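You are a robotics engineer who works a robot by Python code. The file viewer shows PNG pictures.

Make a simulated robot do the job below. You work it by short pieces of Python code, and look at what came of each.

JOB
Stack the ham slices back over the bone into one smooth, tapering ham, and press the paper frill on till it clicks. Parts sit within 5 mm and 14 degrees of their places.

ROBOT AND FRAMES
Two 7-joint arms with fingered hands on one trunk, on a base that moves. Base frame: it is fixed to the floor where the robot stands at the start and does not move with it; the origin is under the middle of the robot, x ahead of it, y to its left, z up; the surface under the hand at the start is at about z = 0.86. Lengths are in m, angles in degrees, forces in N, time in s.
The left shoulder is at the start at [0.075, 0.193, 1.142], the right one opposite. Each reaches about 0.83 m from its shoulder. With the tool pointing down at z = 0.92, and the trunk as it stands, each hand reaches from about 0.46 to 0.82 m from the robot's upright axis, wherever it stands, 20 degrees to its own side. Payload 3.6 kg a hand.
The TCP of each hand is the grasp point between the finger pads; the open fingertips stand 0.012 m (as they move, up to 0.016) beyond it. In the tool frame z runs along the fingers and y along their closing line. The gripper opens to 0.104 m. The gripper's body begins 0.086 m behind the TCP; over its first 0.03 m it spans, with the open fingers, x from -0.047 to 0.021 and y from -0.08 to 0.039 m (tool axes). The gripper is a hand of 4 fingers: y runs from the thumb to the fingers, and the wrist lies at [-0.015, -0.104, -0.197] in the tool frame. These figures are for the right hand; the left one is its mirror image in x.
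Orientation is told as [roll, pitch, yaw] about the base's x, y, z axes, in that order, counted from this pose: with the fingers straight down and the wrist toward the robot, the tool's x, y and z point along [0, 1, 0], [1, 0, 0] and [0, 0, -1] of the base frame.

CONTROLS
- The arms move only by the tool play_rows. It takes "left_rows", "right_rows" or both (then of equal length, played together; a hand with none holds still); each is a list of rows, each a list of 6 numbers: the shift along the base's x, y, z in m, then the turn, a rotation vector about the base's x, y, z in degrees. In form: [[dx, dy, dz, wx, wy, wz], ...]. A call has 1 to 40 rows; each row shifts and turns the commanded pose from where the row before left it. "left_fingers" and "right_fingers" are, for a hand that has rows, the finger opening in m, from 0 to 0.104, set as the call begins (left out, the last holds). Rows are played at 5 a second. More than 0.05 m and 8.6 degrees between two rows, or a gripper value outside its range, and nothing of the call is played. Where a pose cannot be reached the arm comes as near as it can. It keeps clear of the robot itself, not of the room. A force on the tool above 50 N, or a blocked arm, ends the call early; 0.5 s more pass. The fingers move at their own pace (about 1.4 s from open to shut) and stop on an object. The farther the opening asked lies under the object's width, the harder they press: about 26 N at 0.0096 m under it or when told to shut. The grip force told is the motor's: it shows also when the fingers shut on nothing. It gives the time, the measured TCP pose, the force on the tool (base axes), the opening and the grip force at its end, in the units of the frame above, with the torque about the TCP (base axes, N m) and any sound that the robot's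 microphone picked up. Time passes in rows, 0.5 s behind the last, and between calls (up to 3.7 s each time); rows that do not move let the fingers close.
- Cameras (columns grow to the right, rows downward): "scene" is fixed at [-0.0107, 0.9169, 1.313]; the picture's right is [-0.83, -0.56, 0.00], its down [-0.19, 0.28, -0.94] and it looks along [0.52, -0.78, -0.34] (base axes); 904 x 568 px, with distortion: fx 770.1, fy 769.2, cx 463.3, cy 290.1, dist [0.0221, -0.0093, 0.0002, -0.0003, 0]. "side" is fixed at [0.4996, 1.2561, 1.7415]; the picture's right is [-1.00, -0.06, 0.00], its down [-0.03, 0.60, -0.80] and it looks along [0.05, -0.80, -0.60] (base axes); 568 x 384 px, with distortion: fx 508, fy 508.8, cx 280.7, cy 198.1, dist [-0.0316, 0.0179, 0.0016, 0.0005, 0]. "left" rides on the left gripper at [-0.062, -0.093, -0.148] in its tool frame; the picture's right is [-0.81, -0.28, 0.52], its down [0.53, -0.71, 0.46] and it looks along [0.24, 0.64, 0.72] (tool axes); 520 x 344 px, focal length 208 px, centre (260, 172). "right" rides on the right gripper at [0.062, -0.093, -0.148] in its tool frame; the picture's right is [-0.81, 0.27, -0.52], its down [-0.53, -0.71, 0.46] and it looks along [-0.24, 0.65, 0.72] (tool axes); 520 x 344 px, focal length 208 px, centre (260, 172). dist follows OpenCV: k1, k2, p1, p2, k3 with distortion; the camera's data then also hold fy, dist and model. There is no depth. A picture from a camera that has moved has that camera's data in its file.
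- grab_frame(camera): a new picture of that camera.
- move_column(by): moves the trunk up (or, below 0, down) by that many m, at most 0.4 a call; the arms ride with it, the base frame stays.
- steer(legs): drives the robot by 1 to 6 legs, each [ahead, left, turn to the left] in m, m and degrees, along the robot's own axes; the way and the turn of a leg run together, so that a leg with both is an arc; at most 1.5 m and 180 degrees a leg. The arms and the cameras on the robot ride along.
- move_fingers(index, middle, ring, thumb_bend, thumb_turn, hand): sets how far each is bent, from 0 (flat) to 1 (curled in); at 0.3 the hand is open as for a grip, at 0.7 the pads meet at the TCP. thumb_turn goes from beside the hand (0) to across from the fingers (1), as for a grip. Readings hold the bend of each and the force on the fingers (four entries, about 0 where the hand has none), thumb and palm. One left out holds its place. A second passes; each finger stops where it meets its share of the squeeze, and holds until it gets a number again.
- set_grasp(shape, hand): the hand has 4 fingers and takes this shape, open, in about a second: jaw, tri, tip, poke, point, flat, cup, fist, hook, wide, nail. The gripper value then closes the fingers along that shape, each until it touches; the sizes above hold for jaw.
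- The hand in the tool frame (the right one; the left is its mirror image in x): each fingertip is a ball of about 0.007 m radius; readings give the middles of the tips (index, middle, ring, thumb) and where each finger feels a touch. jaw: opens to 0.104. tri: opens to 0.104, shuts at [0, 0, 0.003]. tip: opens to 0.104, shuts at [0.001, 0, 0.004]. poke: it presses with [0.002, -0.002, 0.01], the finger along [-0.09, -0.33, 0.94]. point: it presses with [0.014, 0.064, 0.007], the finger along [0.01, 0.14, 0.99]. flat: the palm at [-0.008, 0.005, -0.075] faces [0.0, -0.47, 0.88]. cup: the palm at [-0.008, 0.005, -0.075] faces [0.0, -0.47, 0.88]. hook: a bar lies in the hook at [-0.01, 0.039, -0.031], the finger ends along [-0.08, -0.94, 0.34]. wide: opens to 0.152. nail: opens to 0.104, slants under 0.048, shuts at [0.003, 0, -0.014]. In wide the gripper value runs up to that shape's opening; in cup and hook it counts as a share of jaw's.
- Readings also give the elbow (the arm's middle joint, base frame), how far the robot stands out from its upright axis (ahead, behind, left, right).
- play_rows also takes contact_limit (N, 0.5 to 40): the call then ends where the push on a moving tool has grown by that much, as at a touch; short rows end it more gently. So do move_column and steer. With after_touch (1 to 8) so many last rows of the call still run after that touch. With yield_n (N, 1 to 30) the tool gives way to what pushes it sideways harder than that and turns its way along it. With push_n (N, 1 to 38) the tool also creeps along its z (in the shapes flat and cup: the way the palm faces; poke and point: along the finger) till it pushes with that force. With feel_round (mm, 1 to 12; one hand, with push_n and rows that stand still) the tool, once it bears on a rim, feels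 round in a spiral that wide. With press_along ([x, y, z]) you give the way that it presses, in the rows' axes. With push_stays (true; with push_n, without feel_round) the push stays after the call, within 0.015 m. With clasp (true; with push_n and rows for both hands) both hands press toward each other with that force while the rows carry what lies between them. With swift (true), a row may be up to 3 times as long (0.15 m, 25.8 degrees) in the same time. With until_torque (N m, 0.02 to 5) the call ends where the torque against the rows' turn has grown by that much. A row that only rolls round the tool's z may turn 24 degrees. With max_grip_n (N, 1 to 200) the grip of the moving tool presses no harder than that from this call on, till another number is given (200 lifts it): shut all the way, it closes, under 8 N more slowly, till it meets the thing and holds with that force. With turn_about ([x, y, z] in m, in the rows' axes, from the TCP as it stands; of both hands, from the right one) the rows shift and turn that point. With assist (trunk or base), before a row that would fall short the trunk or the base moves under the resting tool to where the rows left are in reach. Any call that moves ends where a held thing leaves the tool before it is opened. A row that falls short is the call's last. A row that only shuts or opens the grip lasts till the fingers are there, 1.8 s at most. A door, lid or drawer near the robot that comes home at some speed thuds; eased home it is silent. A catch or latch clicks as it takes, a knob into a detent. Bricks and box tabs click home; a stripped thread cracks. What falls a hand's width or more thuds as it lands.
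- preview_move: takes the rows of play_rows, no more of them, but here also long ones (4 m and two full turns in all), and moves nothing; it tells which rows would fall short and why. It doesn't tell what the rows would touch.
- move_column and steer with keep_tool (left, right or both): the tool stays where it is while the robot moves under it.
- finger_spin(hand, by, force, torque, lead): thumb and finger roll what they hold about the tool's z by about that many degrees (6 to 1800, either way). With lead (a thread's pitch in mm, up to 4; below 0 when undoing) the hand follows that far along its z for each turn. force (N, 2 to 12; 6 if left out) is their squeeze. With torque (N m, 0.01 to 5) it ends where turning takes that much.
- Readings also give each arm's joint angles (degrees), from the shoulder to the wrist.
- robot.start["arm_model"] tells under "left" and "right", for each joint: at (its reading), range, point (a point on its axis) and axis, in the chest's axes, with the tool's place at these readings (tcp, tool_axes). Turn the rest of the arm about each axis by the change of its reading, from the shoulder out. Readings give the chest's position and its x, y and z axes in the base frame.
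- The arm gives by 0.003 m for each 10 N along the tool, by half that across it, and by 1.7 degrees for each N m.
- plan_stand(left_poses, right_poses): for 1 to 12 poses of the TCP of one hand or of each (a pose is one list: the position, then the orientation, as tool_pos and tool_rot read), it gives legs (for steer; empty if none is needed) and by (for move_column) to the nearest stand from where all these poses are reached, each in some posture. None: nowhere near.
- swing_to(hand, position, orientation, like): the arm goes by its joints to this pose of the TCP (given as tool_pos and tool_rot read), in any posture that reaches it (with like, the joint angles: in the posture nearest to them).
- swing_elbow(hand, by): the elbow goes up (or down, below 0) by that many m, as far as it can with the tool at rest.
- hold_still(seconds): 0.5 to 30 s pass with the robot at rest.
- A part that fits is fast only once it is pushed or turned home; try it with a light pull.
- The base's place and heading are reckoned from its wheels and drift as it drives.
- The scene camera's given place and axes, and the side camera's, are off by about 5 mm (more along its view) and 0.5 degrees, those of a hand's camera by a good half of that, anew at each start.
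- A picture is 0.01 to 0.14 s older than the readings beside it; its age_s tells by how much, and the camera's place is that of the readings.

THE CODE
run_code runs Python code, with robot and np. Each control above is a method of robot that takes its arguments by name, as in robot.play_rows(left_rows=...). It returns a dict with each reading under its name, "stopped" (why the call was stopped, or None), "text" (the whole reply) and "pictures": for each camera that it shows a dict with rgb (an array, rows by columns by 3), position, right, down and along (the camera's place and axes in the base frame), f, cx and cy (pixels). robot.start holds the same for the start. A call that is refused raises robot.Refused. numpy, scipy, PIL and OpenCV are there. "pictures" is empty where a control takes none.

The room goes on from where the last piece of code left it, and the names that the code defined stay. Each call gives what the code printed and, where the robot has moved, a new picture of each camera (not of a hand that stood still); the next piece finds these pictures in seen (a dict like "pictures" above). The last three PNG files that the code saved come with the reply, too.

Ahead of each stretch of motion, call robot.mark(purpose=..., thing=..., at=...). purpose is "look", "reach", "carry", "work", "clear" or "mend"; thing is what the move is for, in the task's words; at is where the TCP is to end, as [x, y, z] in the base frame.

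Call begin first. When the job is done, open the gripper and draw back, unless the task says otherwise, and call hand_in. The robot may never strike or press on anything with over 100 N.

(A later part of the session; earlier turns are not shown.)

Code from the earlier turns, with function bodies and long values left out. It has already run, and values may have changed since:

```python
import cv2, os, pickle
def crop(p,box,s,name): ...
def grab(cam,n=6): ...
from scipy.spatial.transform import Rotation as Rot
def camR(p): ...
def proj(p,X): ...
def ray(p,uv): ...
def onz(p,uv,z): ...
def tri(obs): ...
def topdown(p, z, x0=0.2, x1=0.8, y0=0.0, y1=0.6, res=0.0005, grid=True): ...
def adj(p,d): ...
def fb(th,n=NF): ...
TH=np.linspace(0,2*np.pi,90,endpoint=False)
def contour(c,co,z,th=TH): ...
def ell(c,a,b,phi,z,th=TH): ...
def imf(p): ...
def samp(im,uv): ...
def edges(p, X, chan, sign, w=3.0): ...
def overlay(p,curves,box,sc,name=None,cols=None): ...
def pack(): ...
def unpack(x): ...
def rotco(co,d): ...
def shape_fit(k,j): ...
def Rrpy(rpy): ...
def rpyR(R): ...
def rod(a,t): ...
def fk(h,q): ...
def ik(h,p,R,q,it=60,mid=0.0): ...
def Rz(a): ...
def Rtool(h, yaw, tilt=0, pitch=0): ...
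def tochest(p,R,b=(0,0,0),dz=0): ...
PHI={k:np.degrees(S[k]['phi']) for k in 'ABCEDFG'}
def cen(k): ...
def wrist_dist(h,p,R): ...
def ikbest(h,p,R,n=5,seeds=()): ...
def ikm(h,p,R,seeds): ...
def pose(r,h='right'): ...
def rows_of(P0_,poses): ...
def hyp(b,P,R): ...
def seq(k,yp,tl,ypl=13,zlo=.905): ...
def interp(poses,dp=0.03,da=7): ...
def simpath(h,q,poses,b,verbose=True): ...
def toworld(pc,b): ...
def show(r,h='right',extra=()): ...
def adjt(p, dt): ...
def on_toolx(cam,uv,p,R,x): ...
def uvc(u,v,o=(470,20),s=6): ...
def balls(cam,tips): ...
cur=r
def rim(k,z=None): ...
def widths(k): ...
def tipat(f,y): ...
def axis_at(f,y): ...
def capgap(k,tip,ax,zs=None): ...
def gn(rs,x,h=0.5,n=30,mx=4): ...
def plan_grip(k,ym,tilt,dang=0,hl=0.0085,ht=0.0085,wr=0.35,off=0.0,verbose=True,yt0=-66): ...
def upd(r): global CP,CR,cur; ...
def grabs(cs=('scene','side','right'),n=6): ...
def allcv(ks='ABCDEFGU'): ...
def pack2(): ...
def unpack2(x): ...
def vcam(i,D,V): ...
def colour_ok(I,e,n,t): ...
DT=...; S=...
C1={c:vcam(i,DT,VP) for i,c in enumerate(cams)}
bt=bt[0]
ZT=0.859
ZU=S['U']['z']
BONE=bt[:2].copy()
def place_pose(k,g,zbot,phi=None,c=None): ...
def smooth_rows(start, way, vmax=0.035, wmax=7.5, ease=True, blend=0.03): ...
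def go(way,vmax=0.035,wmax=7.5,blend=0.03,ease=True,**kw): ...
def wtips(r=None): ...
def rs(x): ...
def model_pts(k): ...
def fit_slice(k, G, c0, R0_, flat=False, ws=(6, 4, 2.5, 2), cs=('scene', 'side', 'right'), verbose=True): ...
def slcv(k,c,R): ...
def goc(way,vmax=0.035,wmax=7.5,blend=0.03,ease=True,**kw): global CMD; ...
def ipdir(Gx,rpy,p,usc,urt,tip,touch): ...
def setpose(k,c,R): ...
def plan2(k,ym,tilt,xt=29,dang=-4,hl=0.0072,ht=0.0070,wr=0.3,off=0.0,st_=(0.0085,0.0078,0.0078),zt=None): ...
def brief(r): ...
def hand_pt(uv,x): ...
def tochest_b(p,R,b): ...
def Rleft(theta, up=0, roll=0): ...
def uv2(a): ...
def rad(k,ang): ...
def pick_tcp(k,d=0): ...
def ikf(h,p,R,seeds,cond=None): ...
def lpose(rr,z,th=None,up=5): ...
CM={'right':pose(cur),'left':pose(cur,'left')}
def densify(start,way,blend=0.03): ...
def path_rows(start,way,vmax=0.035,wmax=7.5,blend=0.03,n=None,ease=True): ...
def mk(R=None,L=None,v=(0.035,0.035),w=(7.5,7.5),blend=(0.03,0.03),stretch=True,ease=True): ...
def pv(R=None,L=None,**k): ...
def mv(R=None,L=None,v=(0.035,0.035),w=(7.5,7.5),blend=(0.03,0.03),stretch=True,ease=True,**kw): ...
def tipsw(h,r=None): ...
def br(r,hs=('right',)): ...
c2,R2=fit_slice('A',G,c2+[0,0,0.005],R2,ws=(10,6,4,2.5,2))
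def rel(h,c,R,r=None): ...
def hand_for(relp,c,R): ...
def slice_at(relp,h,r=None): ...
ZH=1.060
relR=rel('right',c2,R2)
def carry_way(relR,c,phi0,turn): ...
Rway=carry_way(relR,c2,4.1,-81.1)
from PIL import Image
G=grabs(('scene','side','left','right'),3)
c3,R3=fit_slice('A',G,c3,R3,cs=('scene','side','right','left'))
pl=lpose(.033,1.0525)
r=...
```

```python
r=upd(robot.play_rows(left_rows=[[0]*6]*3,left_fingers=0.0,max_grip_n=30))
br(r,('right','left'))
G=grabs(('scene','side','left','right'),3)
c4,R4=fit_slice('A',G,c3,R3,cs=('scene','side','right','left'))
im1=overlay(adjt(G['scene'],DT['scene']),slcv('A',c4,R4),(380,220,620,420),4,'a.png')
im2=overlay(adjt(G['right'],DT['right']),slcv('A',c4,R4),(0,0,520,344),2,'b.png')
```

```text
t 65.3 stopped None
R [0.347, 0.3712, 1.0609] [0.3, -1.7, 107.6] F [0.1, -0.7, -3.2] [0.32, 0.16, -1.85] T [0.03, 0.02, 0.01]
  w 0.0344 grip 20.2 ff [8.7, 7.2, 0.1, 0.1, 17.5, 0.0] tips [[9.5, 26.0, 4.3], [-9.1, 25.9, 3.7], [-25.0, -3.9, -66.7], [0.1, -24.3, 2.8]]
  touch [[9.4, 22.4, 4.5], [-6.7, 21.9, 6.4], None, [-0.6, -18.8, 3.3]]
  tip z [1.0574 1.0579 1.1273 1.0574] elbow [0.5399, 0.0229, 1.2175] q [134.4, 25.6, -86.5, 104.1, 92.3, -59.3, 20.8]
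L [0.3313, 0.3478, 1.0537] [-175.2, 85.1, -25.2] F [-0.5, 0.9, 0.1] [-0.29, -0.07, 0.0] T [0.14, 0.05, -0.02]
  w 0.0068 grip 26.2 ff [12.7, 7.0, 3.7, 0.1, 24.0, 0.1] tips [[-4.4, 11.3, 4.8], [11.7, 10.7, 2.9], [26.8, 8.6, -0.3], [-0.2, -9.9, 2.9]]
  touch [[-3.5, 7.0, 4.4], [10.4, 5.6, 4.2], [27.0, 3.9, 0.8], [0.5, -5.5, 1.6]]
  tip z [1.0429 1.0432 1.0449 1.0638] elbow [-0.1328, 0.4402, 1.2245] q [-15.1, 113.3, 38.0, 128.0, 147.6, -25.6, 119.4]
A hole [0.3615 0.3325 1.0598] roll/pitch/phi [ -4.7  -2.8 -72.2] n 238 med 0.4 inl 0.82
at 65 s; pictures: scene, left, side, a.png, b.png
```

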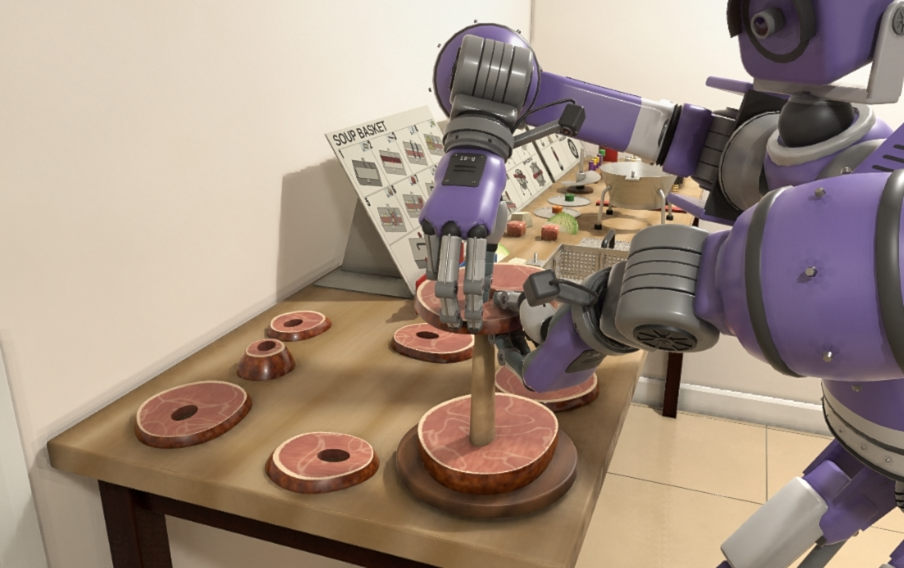

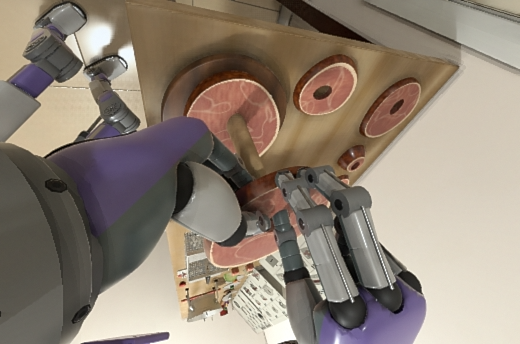

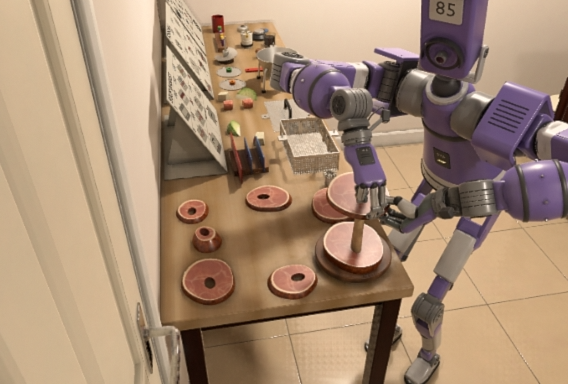

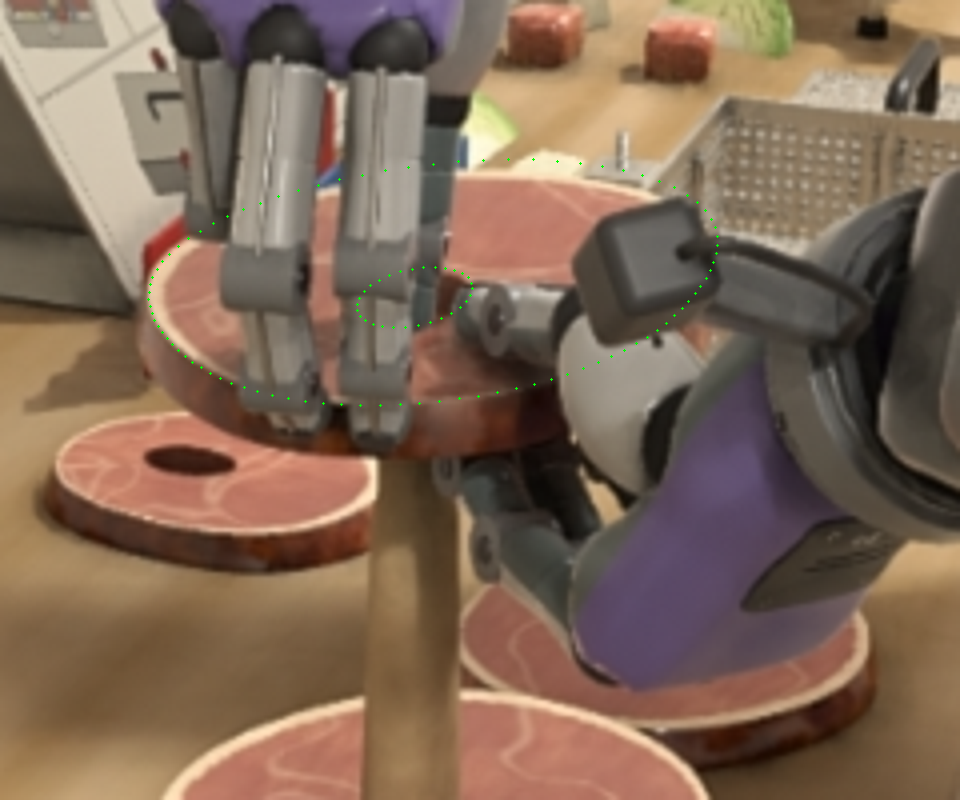

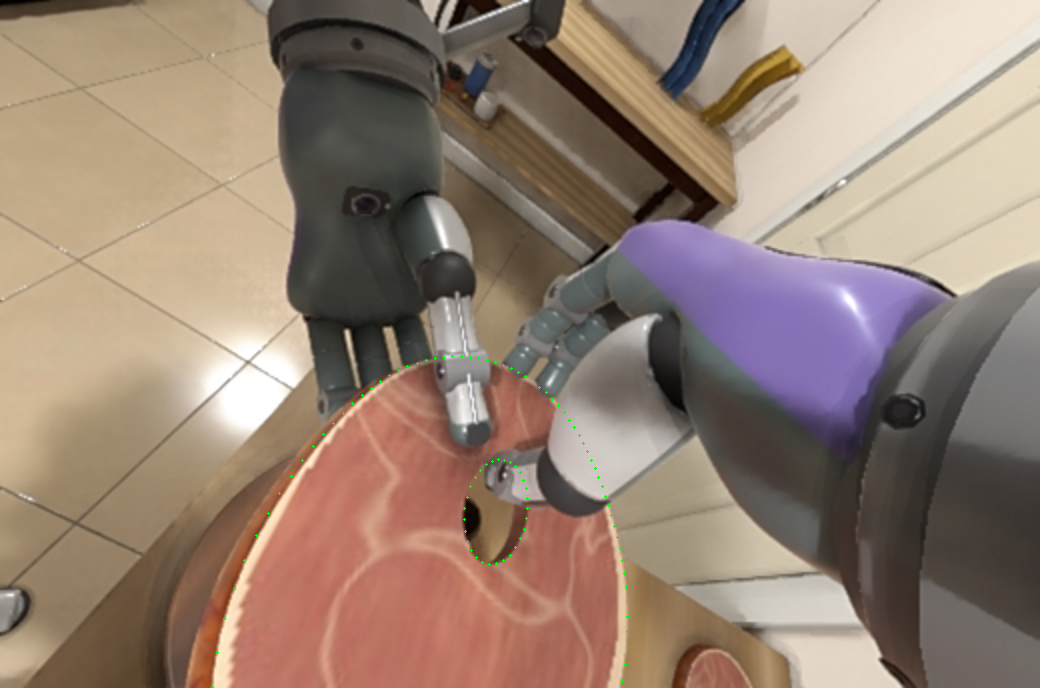

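```python
p,R=CM['right']
robot.mark(purpose='clear',thing='largest ham slice',at=[float(v) for v in p+[0,0,0.04]])
rows=[[0]*6]*2+[[0,0,0.006,0,0,0],[0,0,0.014,0,0,0],[0,0,0.02,0,0,0]]
r=upd(robot.play_rows(right_rows=rows,right_fingers=0.054)); CM['right']=(p+[0,0,0.04],R)
br(r,('right','left'))
G=grabs(('scene','side','left','right'),3)
c5,R5=fit_slice('A',G,c4,R4,cs=('scene','side','right','left'),ws=(12,9,6,4,2.5,2))
im1=overlay(adjt(G['scene'],DT['scene']),slcv('A',c5,R5),(380,220,620,420),4,'a.png')
im2=overlay(adjt(G['right'],DT['right']),slcv('A',c5,R5),(0,0,520,344),2,'b.png')
im2=overlay(adjt(G['left'],DT['left']),slcv('A',c5,R5),(130,80,390,344),3,'c.png')
```

```text
t 67.6 stopped None
R [0.3452, 0.3702, 1.1018] [0.2, -1.7, 107.7] F [0.2, 0.7, 0.1]  T [-0.01, -0.04, 0.01]
  w 0.0537 grip 0.1 ff [0.0, 0.0, 0.1, 0.0, 0.0, 0.1] tips [[9.1, 34.5, 3.9], [-8.1, 34.0, 3.5], [-25.4, -6.6, -55.3], [0.4, -34.7, 3.1]]
  tip z [1.099  1.0993 1.1568 1.0977] elbow [0.5321, 0.0237, 1.2329] q [137.5, 24.5, -82.9, 101.0, 96.8, -63.7, 19.1]
L [0.3311, 0.3478, 1.0529] [-176.8, 85.2, -26.9] F [-0.9, 0.2, -0.1]  T [0.06, 0.06, -0.02]
  w 0.0071 grip 26.0 ff [16.6, 7.4, 2.7, 0.1, 24.6, 0.1] tips [[-4.0, 11.1, 3.3], [11.7, 10.7, 2.9], [27.8, 6.8, -0.1], [-1.0, -10.1, 1.9]]
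  touch [[-3.8, 7.4, 4.1], [9.7, 5.0, 3.8], [26.9, 2.5, 1.3], [-0.2, -5.4, 2.1]]
  tip z [1.0421 1.0424 1.046  1.0631] elbow [-0.1328, 0.4402, 1.2245] q [-15.1, 113.3, 37.9, 128.0, 147.5, -25.6, 119.5]
A hole [0.3616 0.3329 1.0571] roll/pitch/phi [ -9.2  -4.5 -71.8] n 341 med 0.36 inl 0.79
at 68 s; pictures: scene, right, side, a.png, b.png, c.png
```

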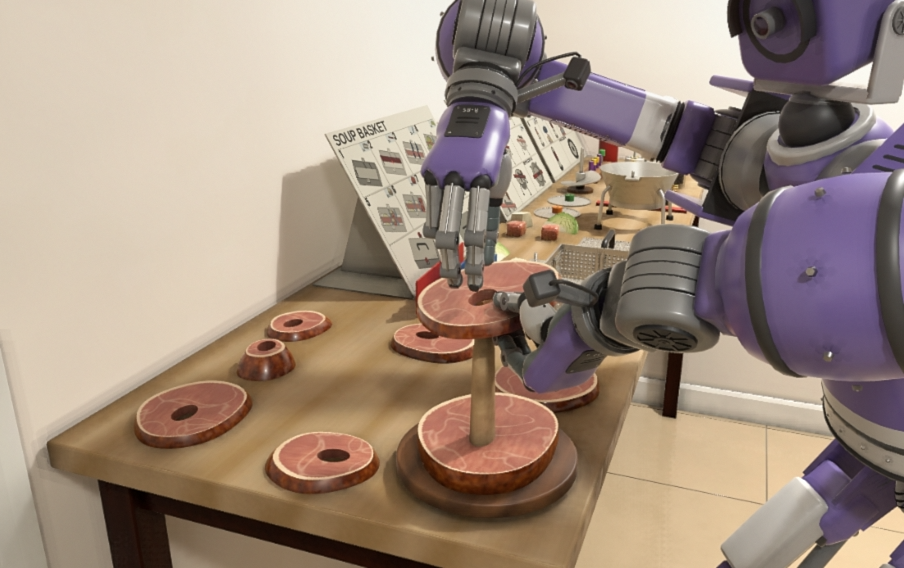

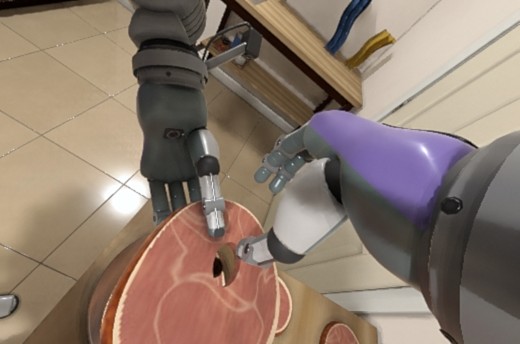

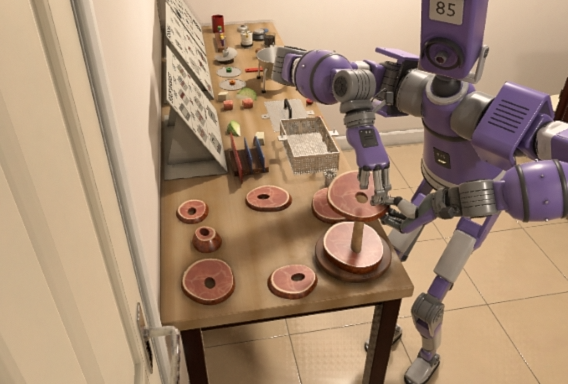

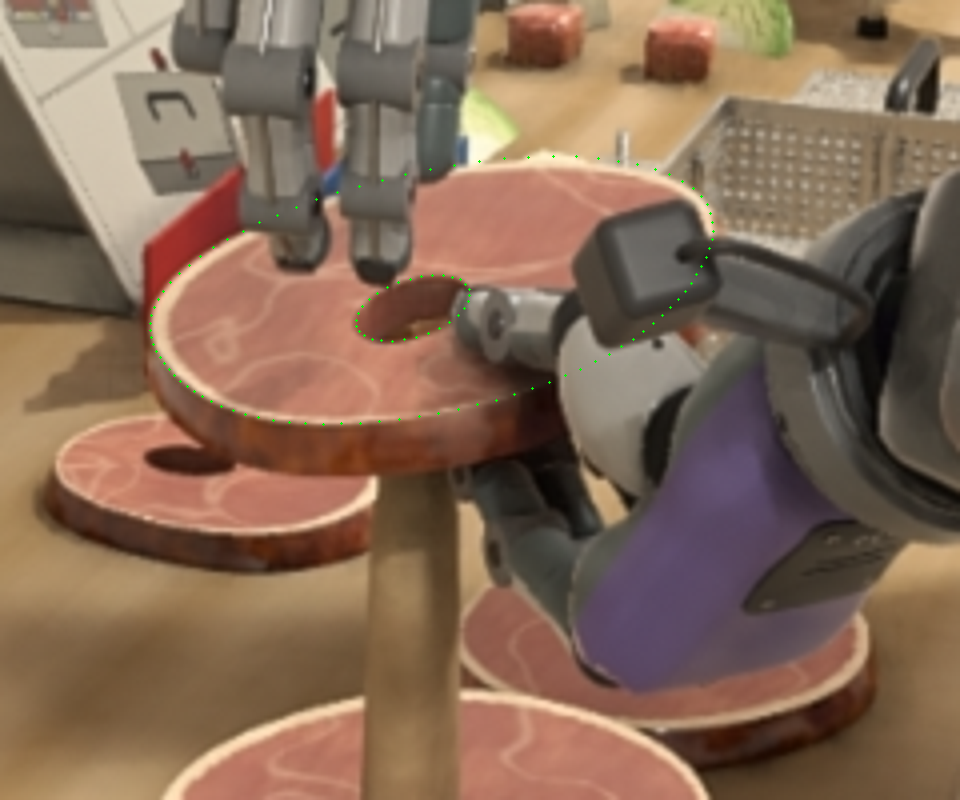

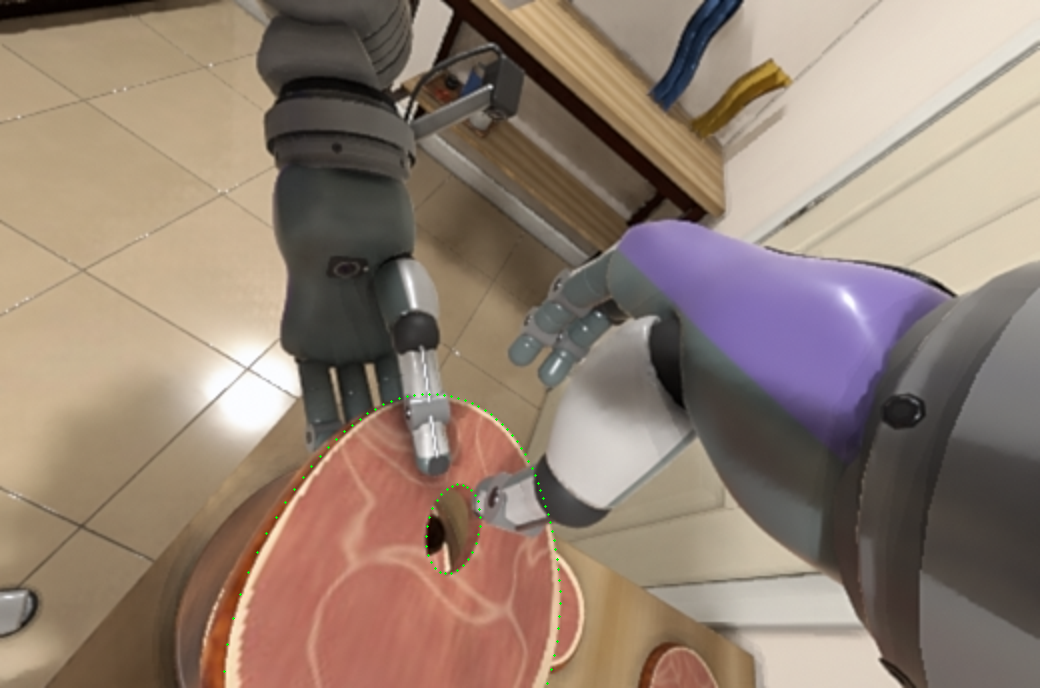

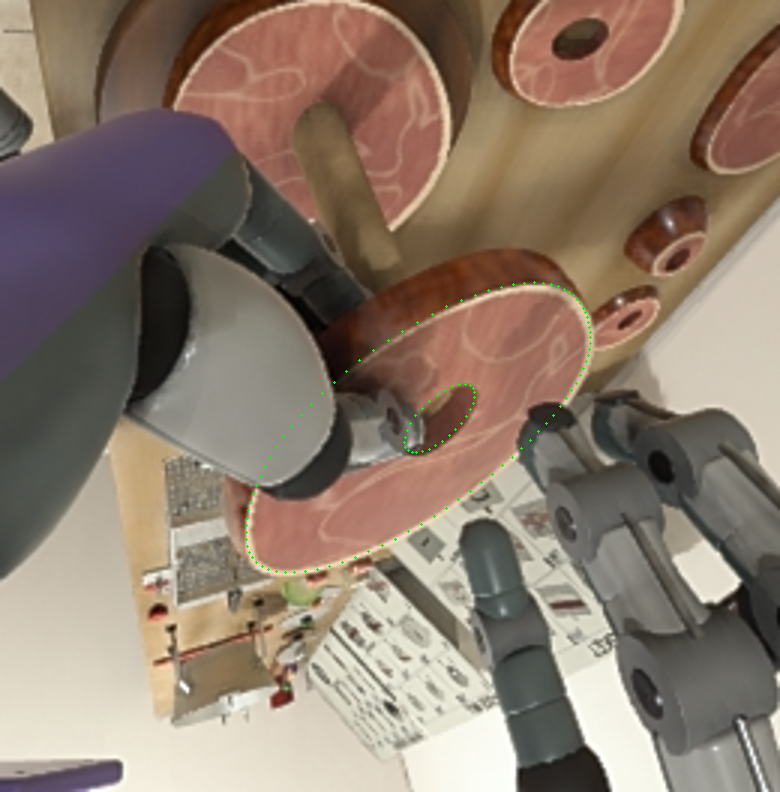

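```python
G=grabs(('scene','side','left','right'),4)
c5,R5=fit_slice('A',G,c5,R5,cs=('scene','side','right','left'))
relL=rel('left',c5,R5); print(relL)
G0={c:robot.start['pictures'][c] for c in robot.start['pictures']}
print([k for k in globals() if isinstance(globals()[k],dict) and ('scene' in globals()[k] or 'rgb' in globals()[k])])
FR=np.array([0.418,0.005])
def circ(c,r,z,n=40): t=np.linspace(0,2*np.pi,n,endpoint=False); return np.c_[c[0]+r*np.cos(t),c[1]+r*np.sin(t),np.full(n,z)]
cv=[circ(FR,.0135,ZT),circ(FR,.0135,ZT+.025),circ(FR,.0225,ZT+.045)]+allcv('B')
ims=[]
for c in ('scene','side'):
    p=adjt(G0[c],DT[c]); u=proj(p,[*FR,ZT+.02]).astype(int); s=50 if c=='scene' else 33
    ims.append(cv2.resize(overlay(p,cv,(u[0]-s,u[1]-s,u[0]+s,u[1]+s),400/s),(800,800)))
Image.fromarray(np.hstack(ims)).save('a.png')
for k in 'BCDEFG':
    print(k,'long',round(rad(k,PHI[k])*1e3,1),'short',round(rad(k,PHI[k]+180)*1e3,1),'sides',round(rad(k,PHI[k]+90)*1e3,1),round(rad(k,PHI[k]-90)*1e3,1))
print('A',[round(rad('A',PHI['A']+d)*1e3,1) for d in (0,180,90,-90)],'U',[round(rad('U',PHI['U']+d)*1e3,1) for d in (0,180,90,-90)])
```

```text
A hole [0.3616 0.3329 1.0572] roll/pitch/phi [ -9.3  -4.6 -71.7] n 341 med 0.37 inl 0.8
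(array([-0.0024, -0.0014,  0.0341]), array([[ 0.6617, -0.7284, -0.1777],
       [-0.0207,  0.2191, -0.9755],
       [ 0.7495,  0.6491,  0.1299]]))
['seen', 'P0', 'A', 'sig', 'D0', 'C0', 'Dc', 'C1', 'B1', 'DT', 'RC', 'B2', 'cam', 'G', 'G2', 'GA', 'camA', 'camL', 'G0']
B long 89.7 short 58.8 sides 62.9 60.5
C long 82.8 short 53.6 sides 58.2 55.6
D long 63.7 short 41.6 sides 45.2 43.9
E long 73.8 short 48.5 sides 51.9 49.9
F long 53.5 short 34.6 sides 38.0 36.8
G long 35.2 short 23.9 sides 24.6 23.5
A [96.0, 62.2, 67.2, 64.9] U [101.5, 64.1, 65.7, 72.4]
at 68 s; pictures: a.png
```

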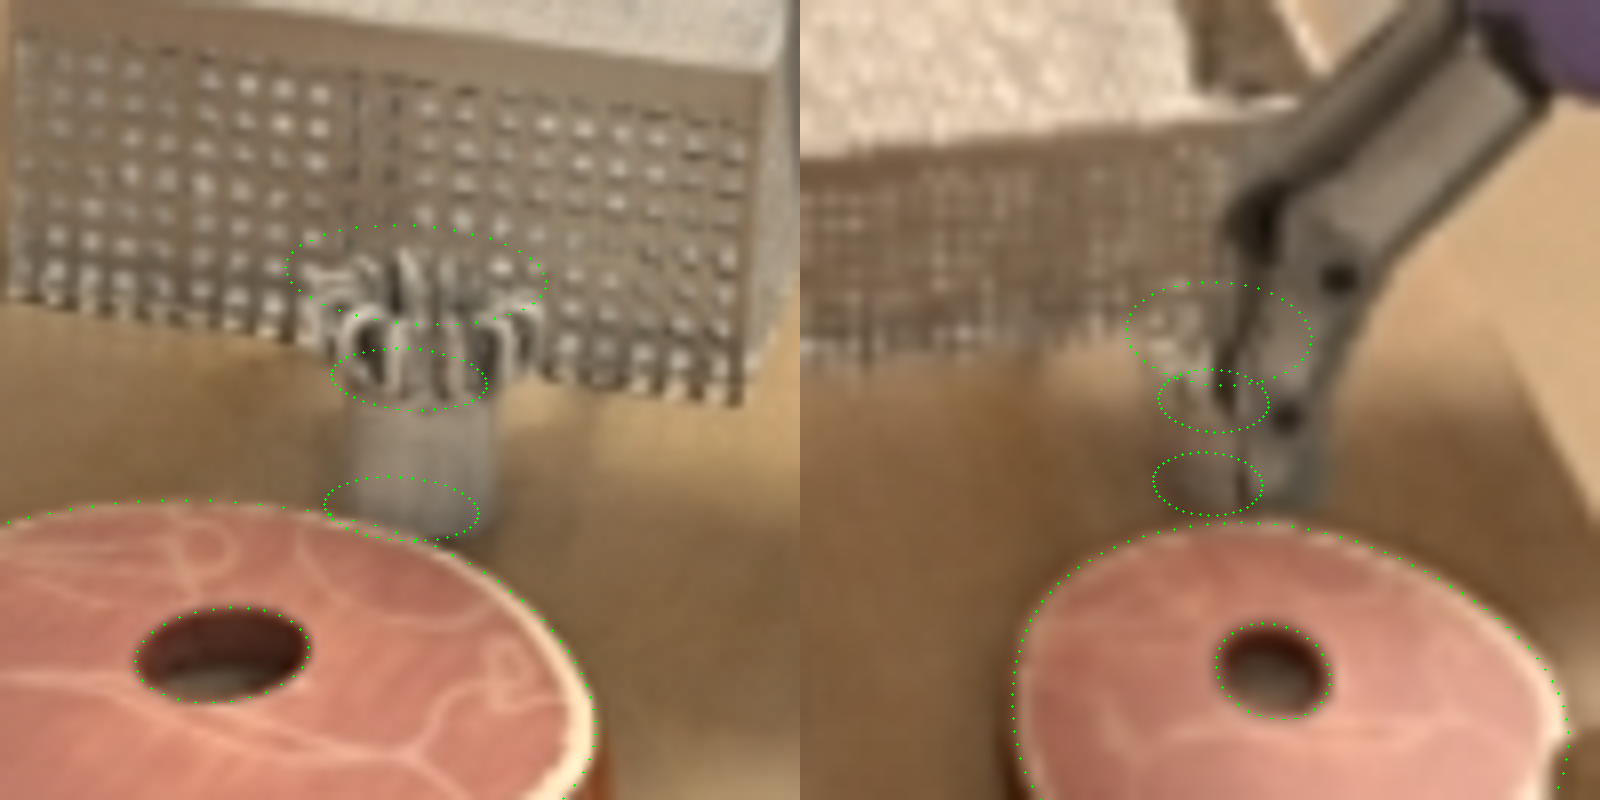

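```python
FR=np.array([0.4145,0.007])
def lslice(z,phi=-77,dx=(0,0)): return hand_for(relL,[BONE[0]+dx[0],BONE[1]+dx[1],z],Rz(phi))
for z in (1.054,1.03,0.95):
    p,R=lslice(z); print(np.round(p,4),'z axis',np.round(R[:,2],3),'x',np.round(R[:,0],3))
def thumb_pose(tip,yaw,w,pitch=0):
    R=Rtool('right',yaw,0,pitch); return np.array(tip)-R@np.array([0,-(w/2+0.0075),0.003]),R
hB=np.array([*S['B']['c'],0])
wB=0.072
hov=thumb_pose(hB+uv2(96)*0.004+[0,0,0.905],232,wB)
Rw=[(np.array([0.385,0.29,1.115]),Rtool('right',135)),(np.array([0.40,0.16,1.06]),Rtool('right',195)),(hov[0]+[0,0,0.05],Rtool('right',228)),hov]
print(hov[0])
pv(R=Rw,L=[lslice(1.052),lslice(1.034)],v=(.04,.006),w=(8,2.5))
```

```text
[0.3315 0.3511 1.0478] z axis [ 0.801 -0.584  0.13 ] x [-0.561 -0.809 -0.178]
[0.3315 0.3511 1.0238] z axis [ 0.801 -0.584  0.13 ] x [-0.561 -0.809 -0.178]
[0.3315 0.3511 0.9438] z axis [ 0.801 -0.584  0.13 ] x [-0.561 -0.809 -0.178]
[0.3778 0.0671 0.908 ]
rows 18 | ['every row is in reach']
at 68 s; pictures: scene, side
```

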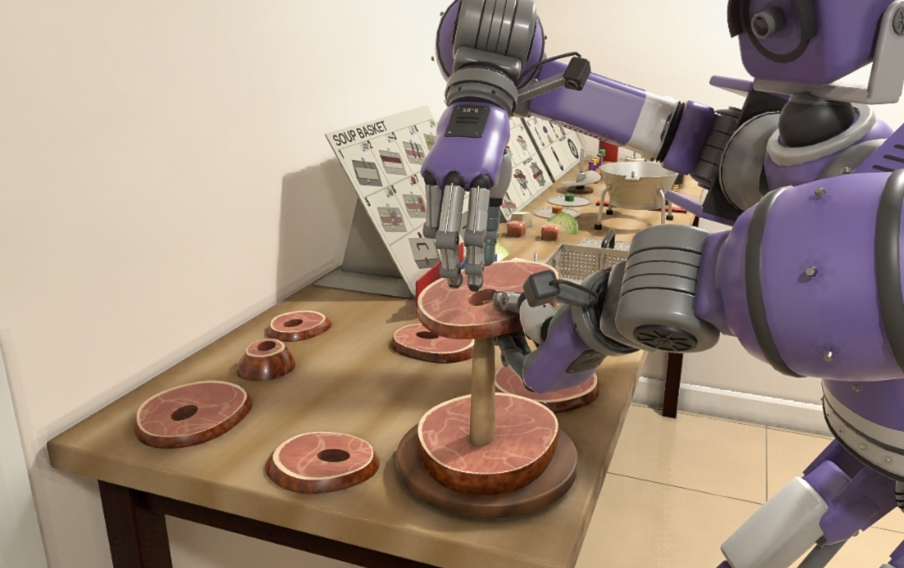

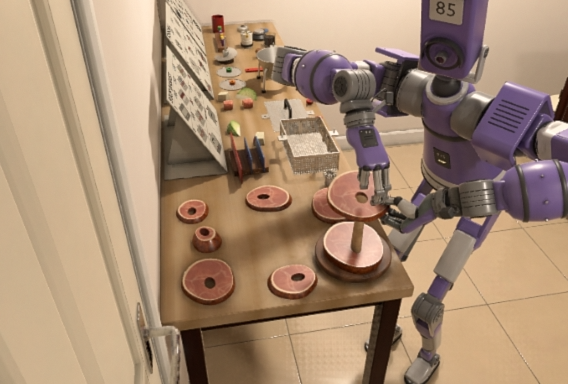

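```python
def withoff(h,ps):
    p,R=pose(cur,h); dp=CM[h][0]-p; dR=CM[h][1]@R.T
    return [(a+dp,dR@b) for a,b in ps]
print(CM['left'][0]-pose(cur,'left')[0])
Lw=withoff('left',[lslice(1.053),lslice(1.034)])
robot.mark(purpose='carry',thing='largest ham slice onto the bone (right hand goes to the next slice)',at=[float(v) for v in Lw[-1][0]])
r=mv(R=Rw,L=Lw,v=(.04,.006),w=(8,2.5),blend=(.05,.003),right_fingers=wB)
br(r,('right','left'))
G=grabs(('scene','side','left','right'),3)
c,R=slice_at(relL,'left'); print('pred',c,Rot.from_matrix(R).as_euler('xyz',degrees=True))
c5,R5=fit_slice('A',G,c,R,cs=('scene','side','left'))
im1=overlay(adjt(G['scene'],DT['scene']),slcv('A',c5,R5),(380,240,620,480),4,'a.png')
im2=overlay(adjt(G['right'],DT['right']),allcv('B')+[circ(FR,.013,ZT),circ(FR,.021,ZT+.038)],(0,0,520,344),2,'b.png')
im2=overlay(adjt(G['left'],DT['left']),slcv('A',c5,R5),(130,80,390,344),3,'c.png')
```

```text
[ 0.0002  0.0018 -0.0004]
t 71.8 stopped None
R [0.381, 0.0669, 0.9074] [0.0, 0.1, -128.1] F [-0.2, -0.6, 0.1]  T [0.0, -0.02, 0.01]
  w 0.0715 grip 0.2 ff [0.0, 0.0, 0.0, 0.1, 0.1, 0.0] tips [[8.9, 43.1, 3.3], [-9.3, 43.6, 4.3], [-25.4, -6.6, -55.3], [-0.1, -44.4, 3.3]]
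  tip z [0.904  0.903  0.9627 0.9042] elbow [0.5735, -0.0947, 1.0919] q [106.1, 48.5, -81.7, 128.1, 117.5, -103.6, -101.9]
L [0.3305, 0.3505, 1.0281] [-125.4, 77.3, 19.1] F [0.6, 0.0, -0.6]  T [0.06, 0.04, 0.01]
  w 0.0066 grip 26.2 ff [15.4, 7.9, 3.5, 0.0, 24.8, 0.1] tips [[-3.4, 11.4, 4.4], [11.7, 10.7, 2.9], [28.2, 8.4, -0.2], [0.8, -10.5, 2.0]]
  touch [[-4.1, 6.5, 4.1], [10.2, 5.7, 3.7], [26.4, 2.9, 1.1], [1.0, -6.3, 1.7]]
  tip z [1.0181 1.0159 1.0148 1.0385] elbow [-0.1355, 0.4447, 1.1886] q [-30.0, 109.8, 47.3, 125.8, 146.0, -23.9, 102.7]
pred [0.3589 0.3324 1.0343] [ -0.0326   0.1691 -77.0518]
A hole [0.3587 0.3337 1.0338] roll/pitch/phi [  2.4   2.1 -77.5] n 307 med 0.29 inl 0.91
at 72 s; pictures: scene, right, left, side, a.png, b.png, c.png
```

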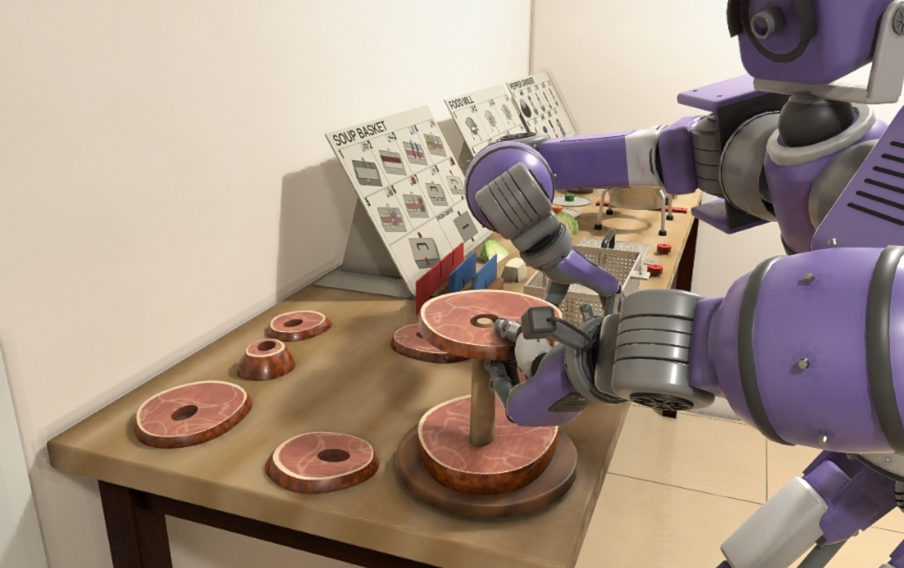

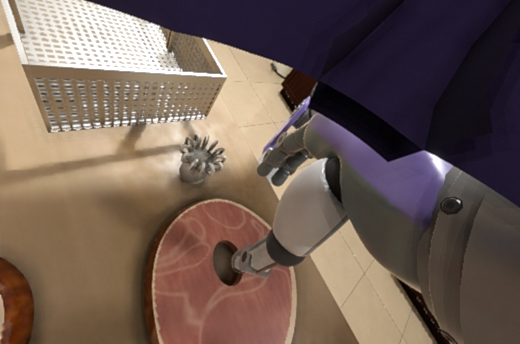

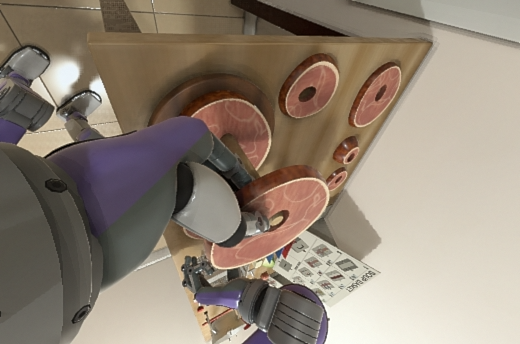

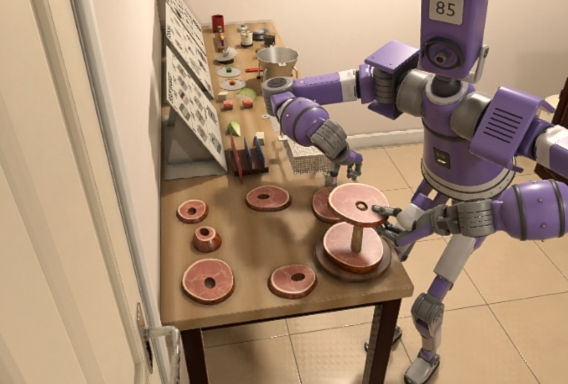

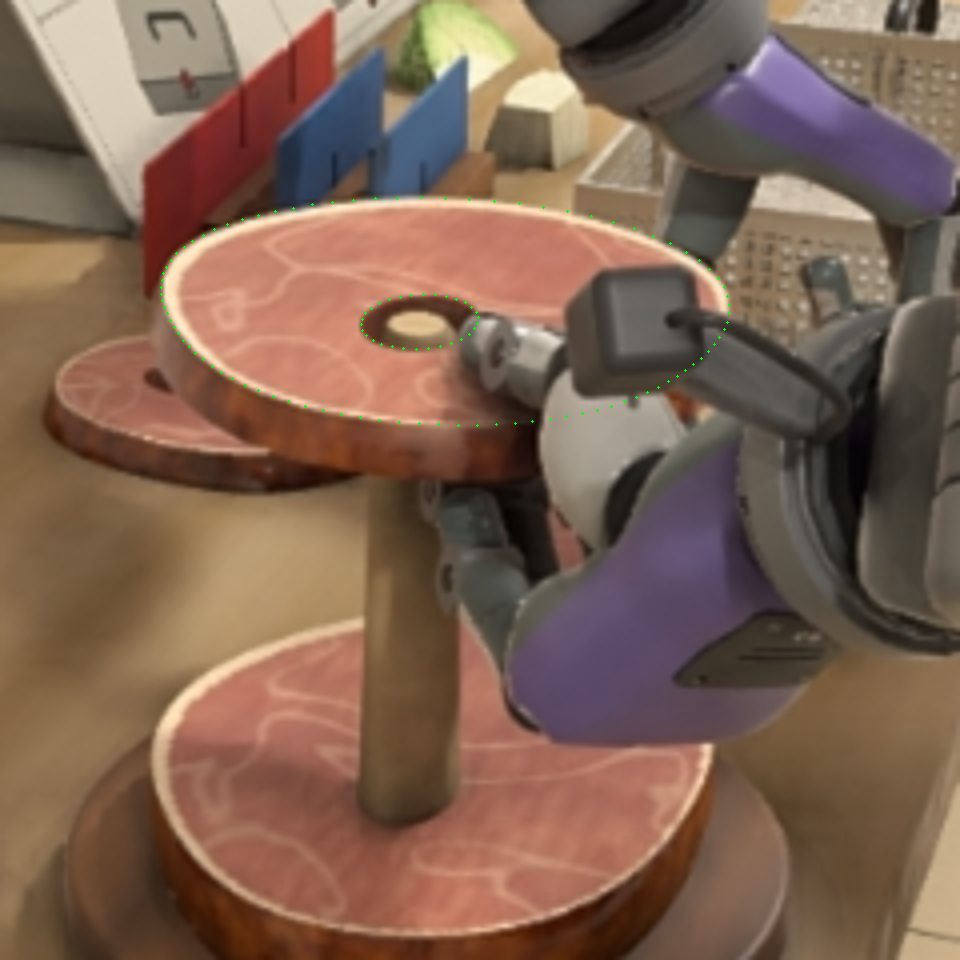

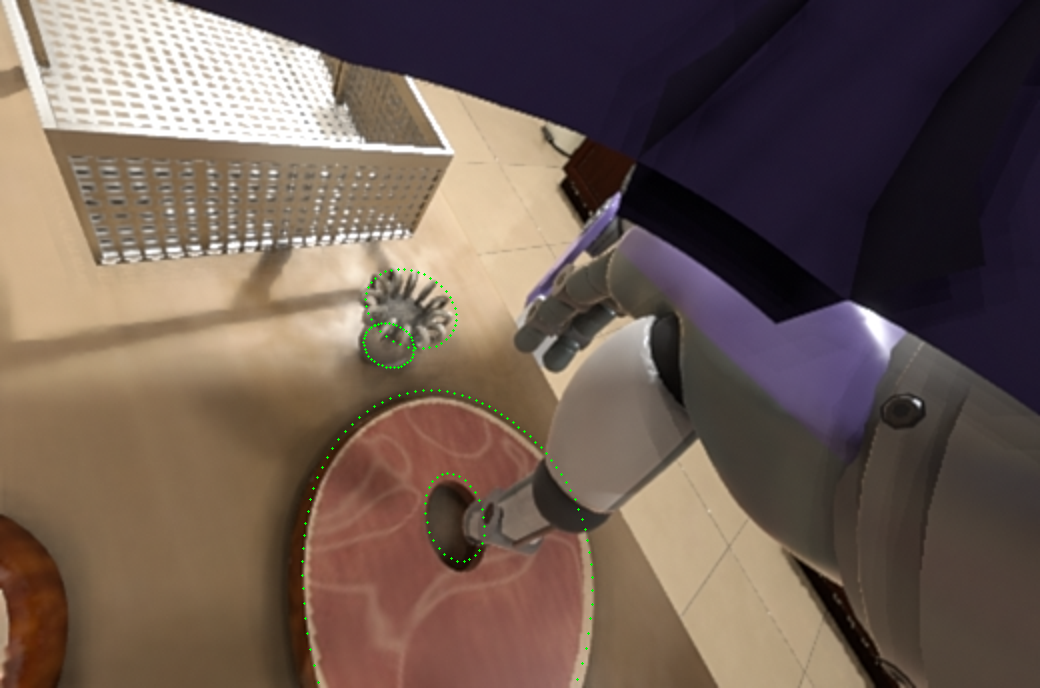

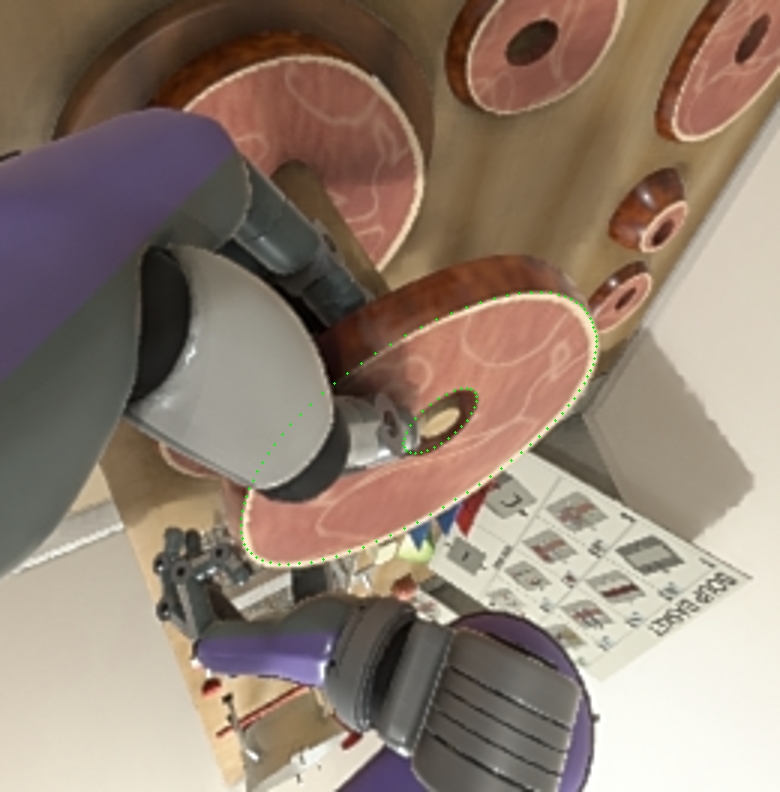

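```python
p,R=pose(cur,'left'); cs_=adjt(G['scene'],DT['scene'])
def on_tool_plane(cam,uv,x0,p,R):
    d=ray(cam,uv)[0]; n=R[:,0]; t=(x0-(cam['position']-p)@n)/(d@n); return R.T@(cam['position']+t*d-p)
for nm,u,x0 in [('DIP',(430,497),-.013),('PIP',(447,580),-.015),('PIP back',(440,605),-.01),('prox back',(505,690),-.012),('knuckle',(530,728),-.012),('hand back1',(570,743),-.0),('hand back2',(700,743),.01),('thumb IP',(497,357),-.008),('thumb top',(520,320),0)]:
    print(nm,np.round(on_tool_plane(cs_,np.array(u)/4+[380,240]-.375,x0,p,R)*1e3,1))
cB,RB=fit_slice('B',G,[*S['B']['c'],.8712],Rz(PHI['B']),flat=True,cs=('right',),ws=(6,4,2.5,2))
cB2,RB2=fit_slice('B',G,[*S['B']['c'],.8712],Rz(PHI['B']),flat=False,cs=('right',),ws=(6,4,2.5,2))
print(S['B']['c'],PHI['B'], tipsw('right'))
crop(G['right'],(150,110,260,220),8,'a.png')
```

```text
DIP [-13.   21.1 -12.5]
PIP [-15.   29.9 -33.9]
PIP back [-10.   42.4 -25.1]
prox back [-12.   37.5 -66.2]
knuckle [-12.   37.4 -80.3]
hand back1 [ -0.   42.9 -78.5]
hand back2 [  10.    20.5 -110.1]
thumb IP [ -8.  -18.3 -16.6]
thumb top [ -0.  -23.6  -8.1]
B hole [0.4051 0.1015 0.8712] roll/pitch/phi [-0.   0.  94.9] n 87 med 0.22 inl 0.9
B hole [0.4049 0.1014 0.8697] roll/pitch/phi [ 0.4  0.6 97.5] n 84 med 0.21 inl 0.96
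[0.405  0.0974] 96.00426726243066 [[0.3614 0.0275 0.904 ]
 [0.3468 0.0383 0.903 ]
 [0.365  0.0877 0.9627]
 [0.4083 0.1019 0.9042]]
at 72 s; pictures: a.png
```

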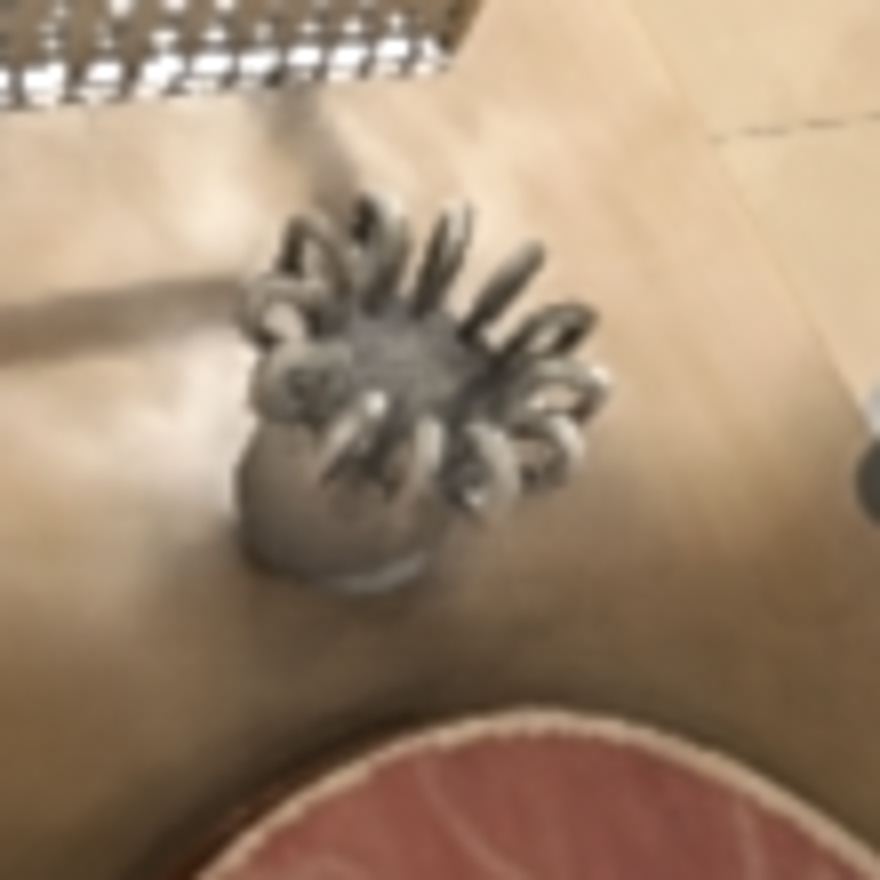

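```python
relL=rel('left',c5,R5)
def lballs(w):
    ty=w/2+0.007; d=ty-0.0105
    out=[]
    for x in (-0.005,0.011,0.027):
        ch=[(np.array([x,ty,0.004]),.007),(np.array([x,.0211+.75*d,-.0125]),.008),(np.array([x,.030+.45*d,-.034]),.0085),(np.array([x,.033,-.078]),.010)]
        for (a,ra),(b,rb) in zip(ch[:-1],ch[1:]):
            for t in np.linspace(0,1,5): out.append(np.r_[a+(b-a)*t,ra+(rb-ra)*t])
    return np.array(out)
STACK=[('U',ZU)]
def radw(k,bear): # top radius of k, once placed, at a bearing from the bone
    return rad(k,bear+77+PHI[k])
def zmin(pxy,R,w,cl=0.003):
    b=lballs(w); X=b[:,:3]@R.T+[pxy[0],pxy[1],0]; zz=-9
    for x,rb in zip(X,b[:,3]):
        d=x[:2]-BONE; rr=np.linalg.norm(d); be=np.degrees(np.arctan2(d[1],d[0])); need=ZT+rb+cl
        for e,zt in [(rr-radw(k,be),zt) for k,zt in STACK]+[(np.linalg.norm(x[:2]-[0.365,0.316])-0.103,0.875)]:
            if e<rb+cl: need=max(need,zt+np.sqrt((rb+cl)**2-max(e,0)**2))
        zz=max(zz,need-x[2])
    return zz
p,R=lslice(1.0); print('zmin held',zmin(p,R,0.007),'open',zmin(p,R,0.022),p,1.0-p[2])
zl=zmin(p,R,0.022)+(1.0-p[2])
Lw=withoff('left',[lslice(1.02),lslice(zl)])
pv(L=Lw,v=(.03,.01),w=(7,2))
robot.mark(purpose='carry',thing='largest ham slice down the bone',at=[float(v) for v in Lw[-1][0]])
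r=mv(L=Lw,v=(.03,.01),w=(7,2),blend=(.03,.003),contact_limit=10)
br(r,('left',))
G=grabs(('scene','side','left'),3)
c,R=slice_at(relL,'left'); print('pred',c,Rot.from_matrix(R).as_euler('xyz',degrees=True))
c5,R5=fit_slice('A',G,c,R,cs=('scene','side','left'))
im1=overlay(adjt(G['scene'],DT['scene']),slcv('A',c5,R5),(380,300,620,540),4,'a.png')
```

```text
zmin held 0.9520394537931417 open 0.9553611814969984 [0.3313 0.3494 0.9945] 0.005471933444025412
rows 9 | ['every row is in reach']
t 75.1 stopped None
L [0.331, 0.3492, 0.9565] [-136.0, 79.8, 9.1] F [0.3, -0.8, 5.5]  T [0.07, 0.24, -0.03]
  w 0.0065 grip 25.8 ff [14.6, 17.7, 3.0, 0.1, 25.8, 0.0] tips [[-5.2, 11.4, 2.9], [12.4, 8.9, 3.0], [28.2, 8.4, -0.2], [0.8, -11.2, 3.0]]
  touch [[-4.8, 6.6, 4.3], [10.7, 5.2, 3.8], [26.5, 3.0, 0.9], [0.7, -6.3, 2.1]]
  tip z [0.9463 0.9466 0.9447 0.9678] elbow [-0.1164, 0.4595, 1.1531] q [-47.5, 111.9, 53.1, 121.9, 149.7, -20.1, 92.4]
pred [0.3595 0.3329 0.962 ] [  0.0037  -0.0445 -77.1741]
A hole [0.3602 0.3327 0.9628] roll/pitch/phi [  0.6   0.5 -76.4] n 293 med 0.29 inl 0.93
at 75 s; pictures: scene, left, side, a.png
```

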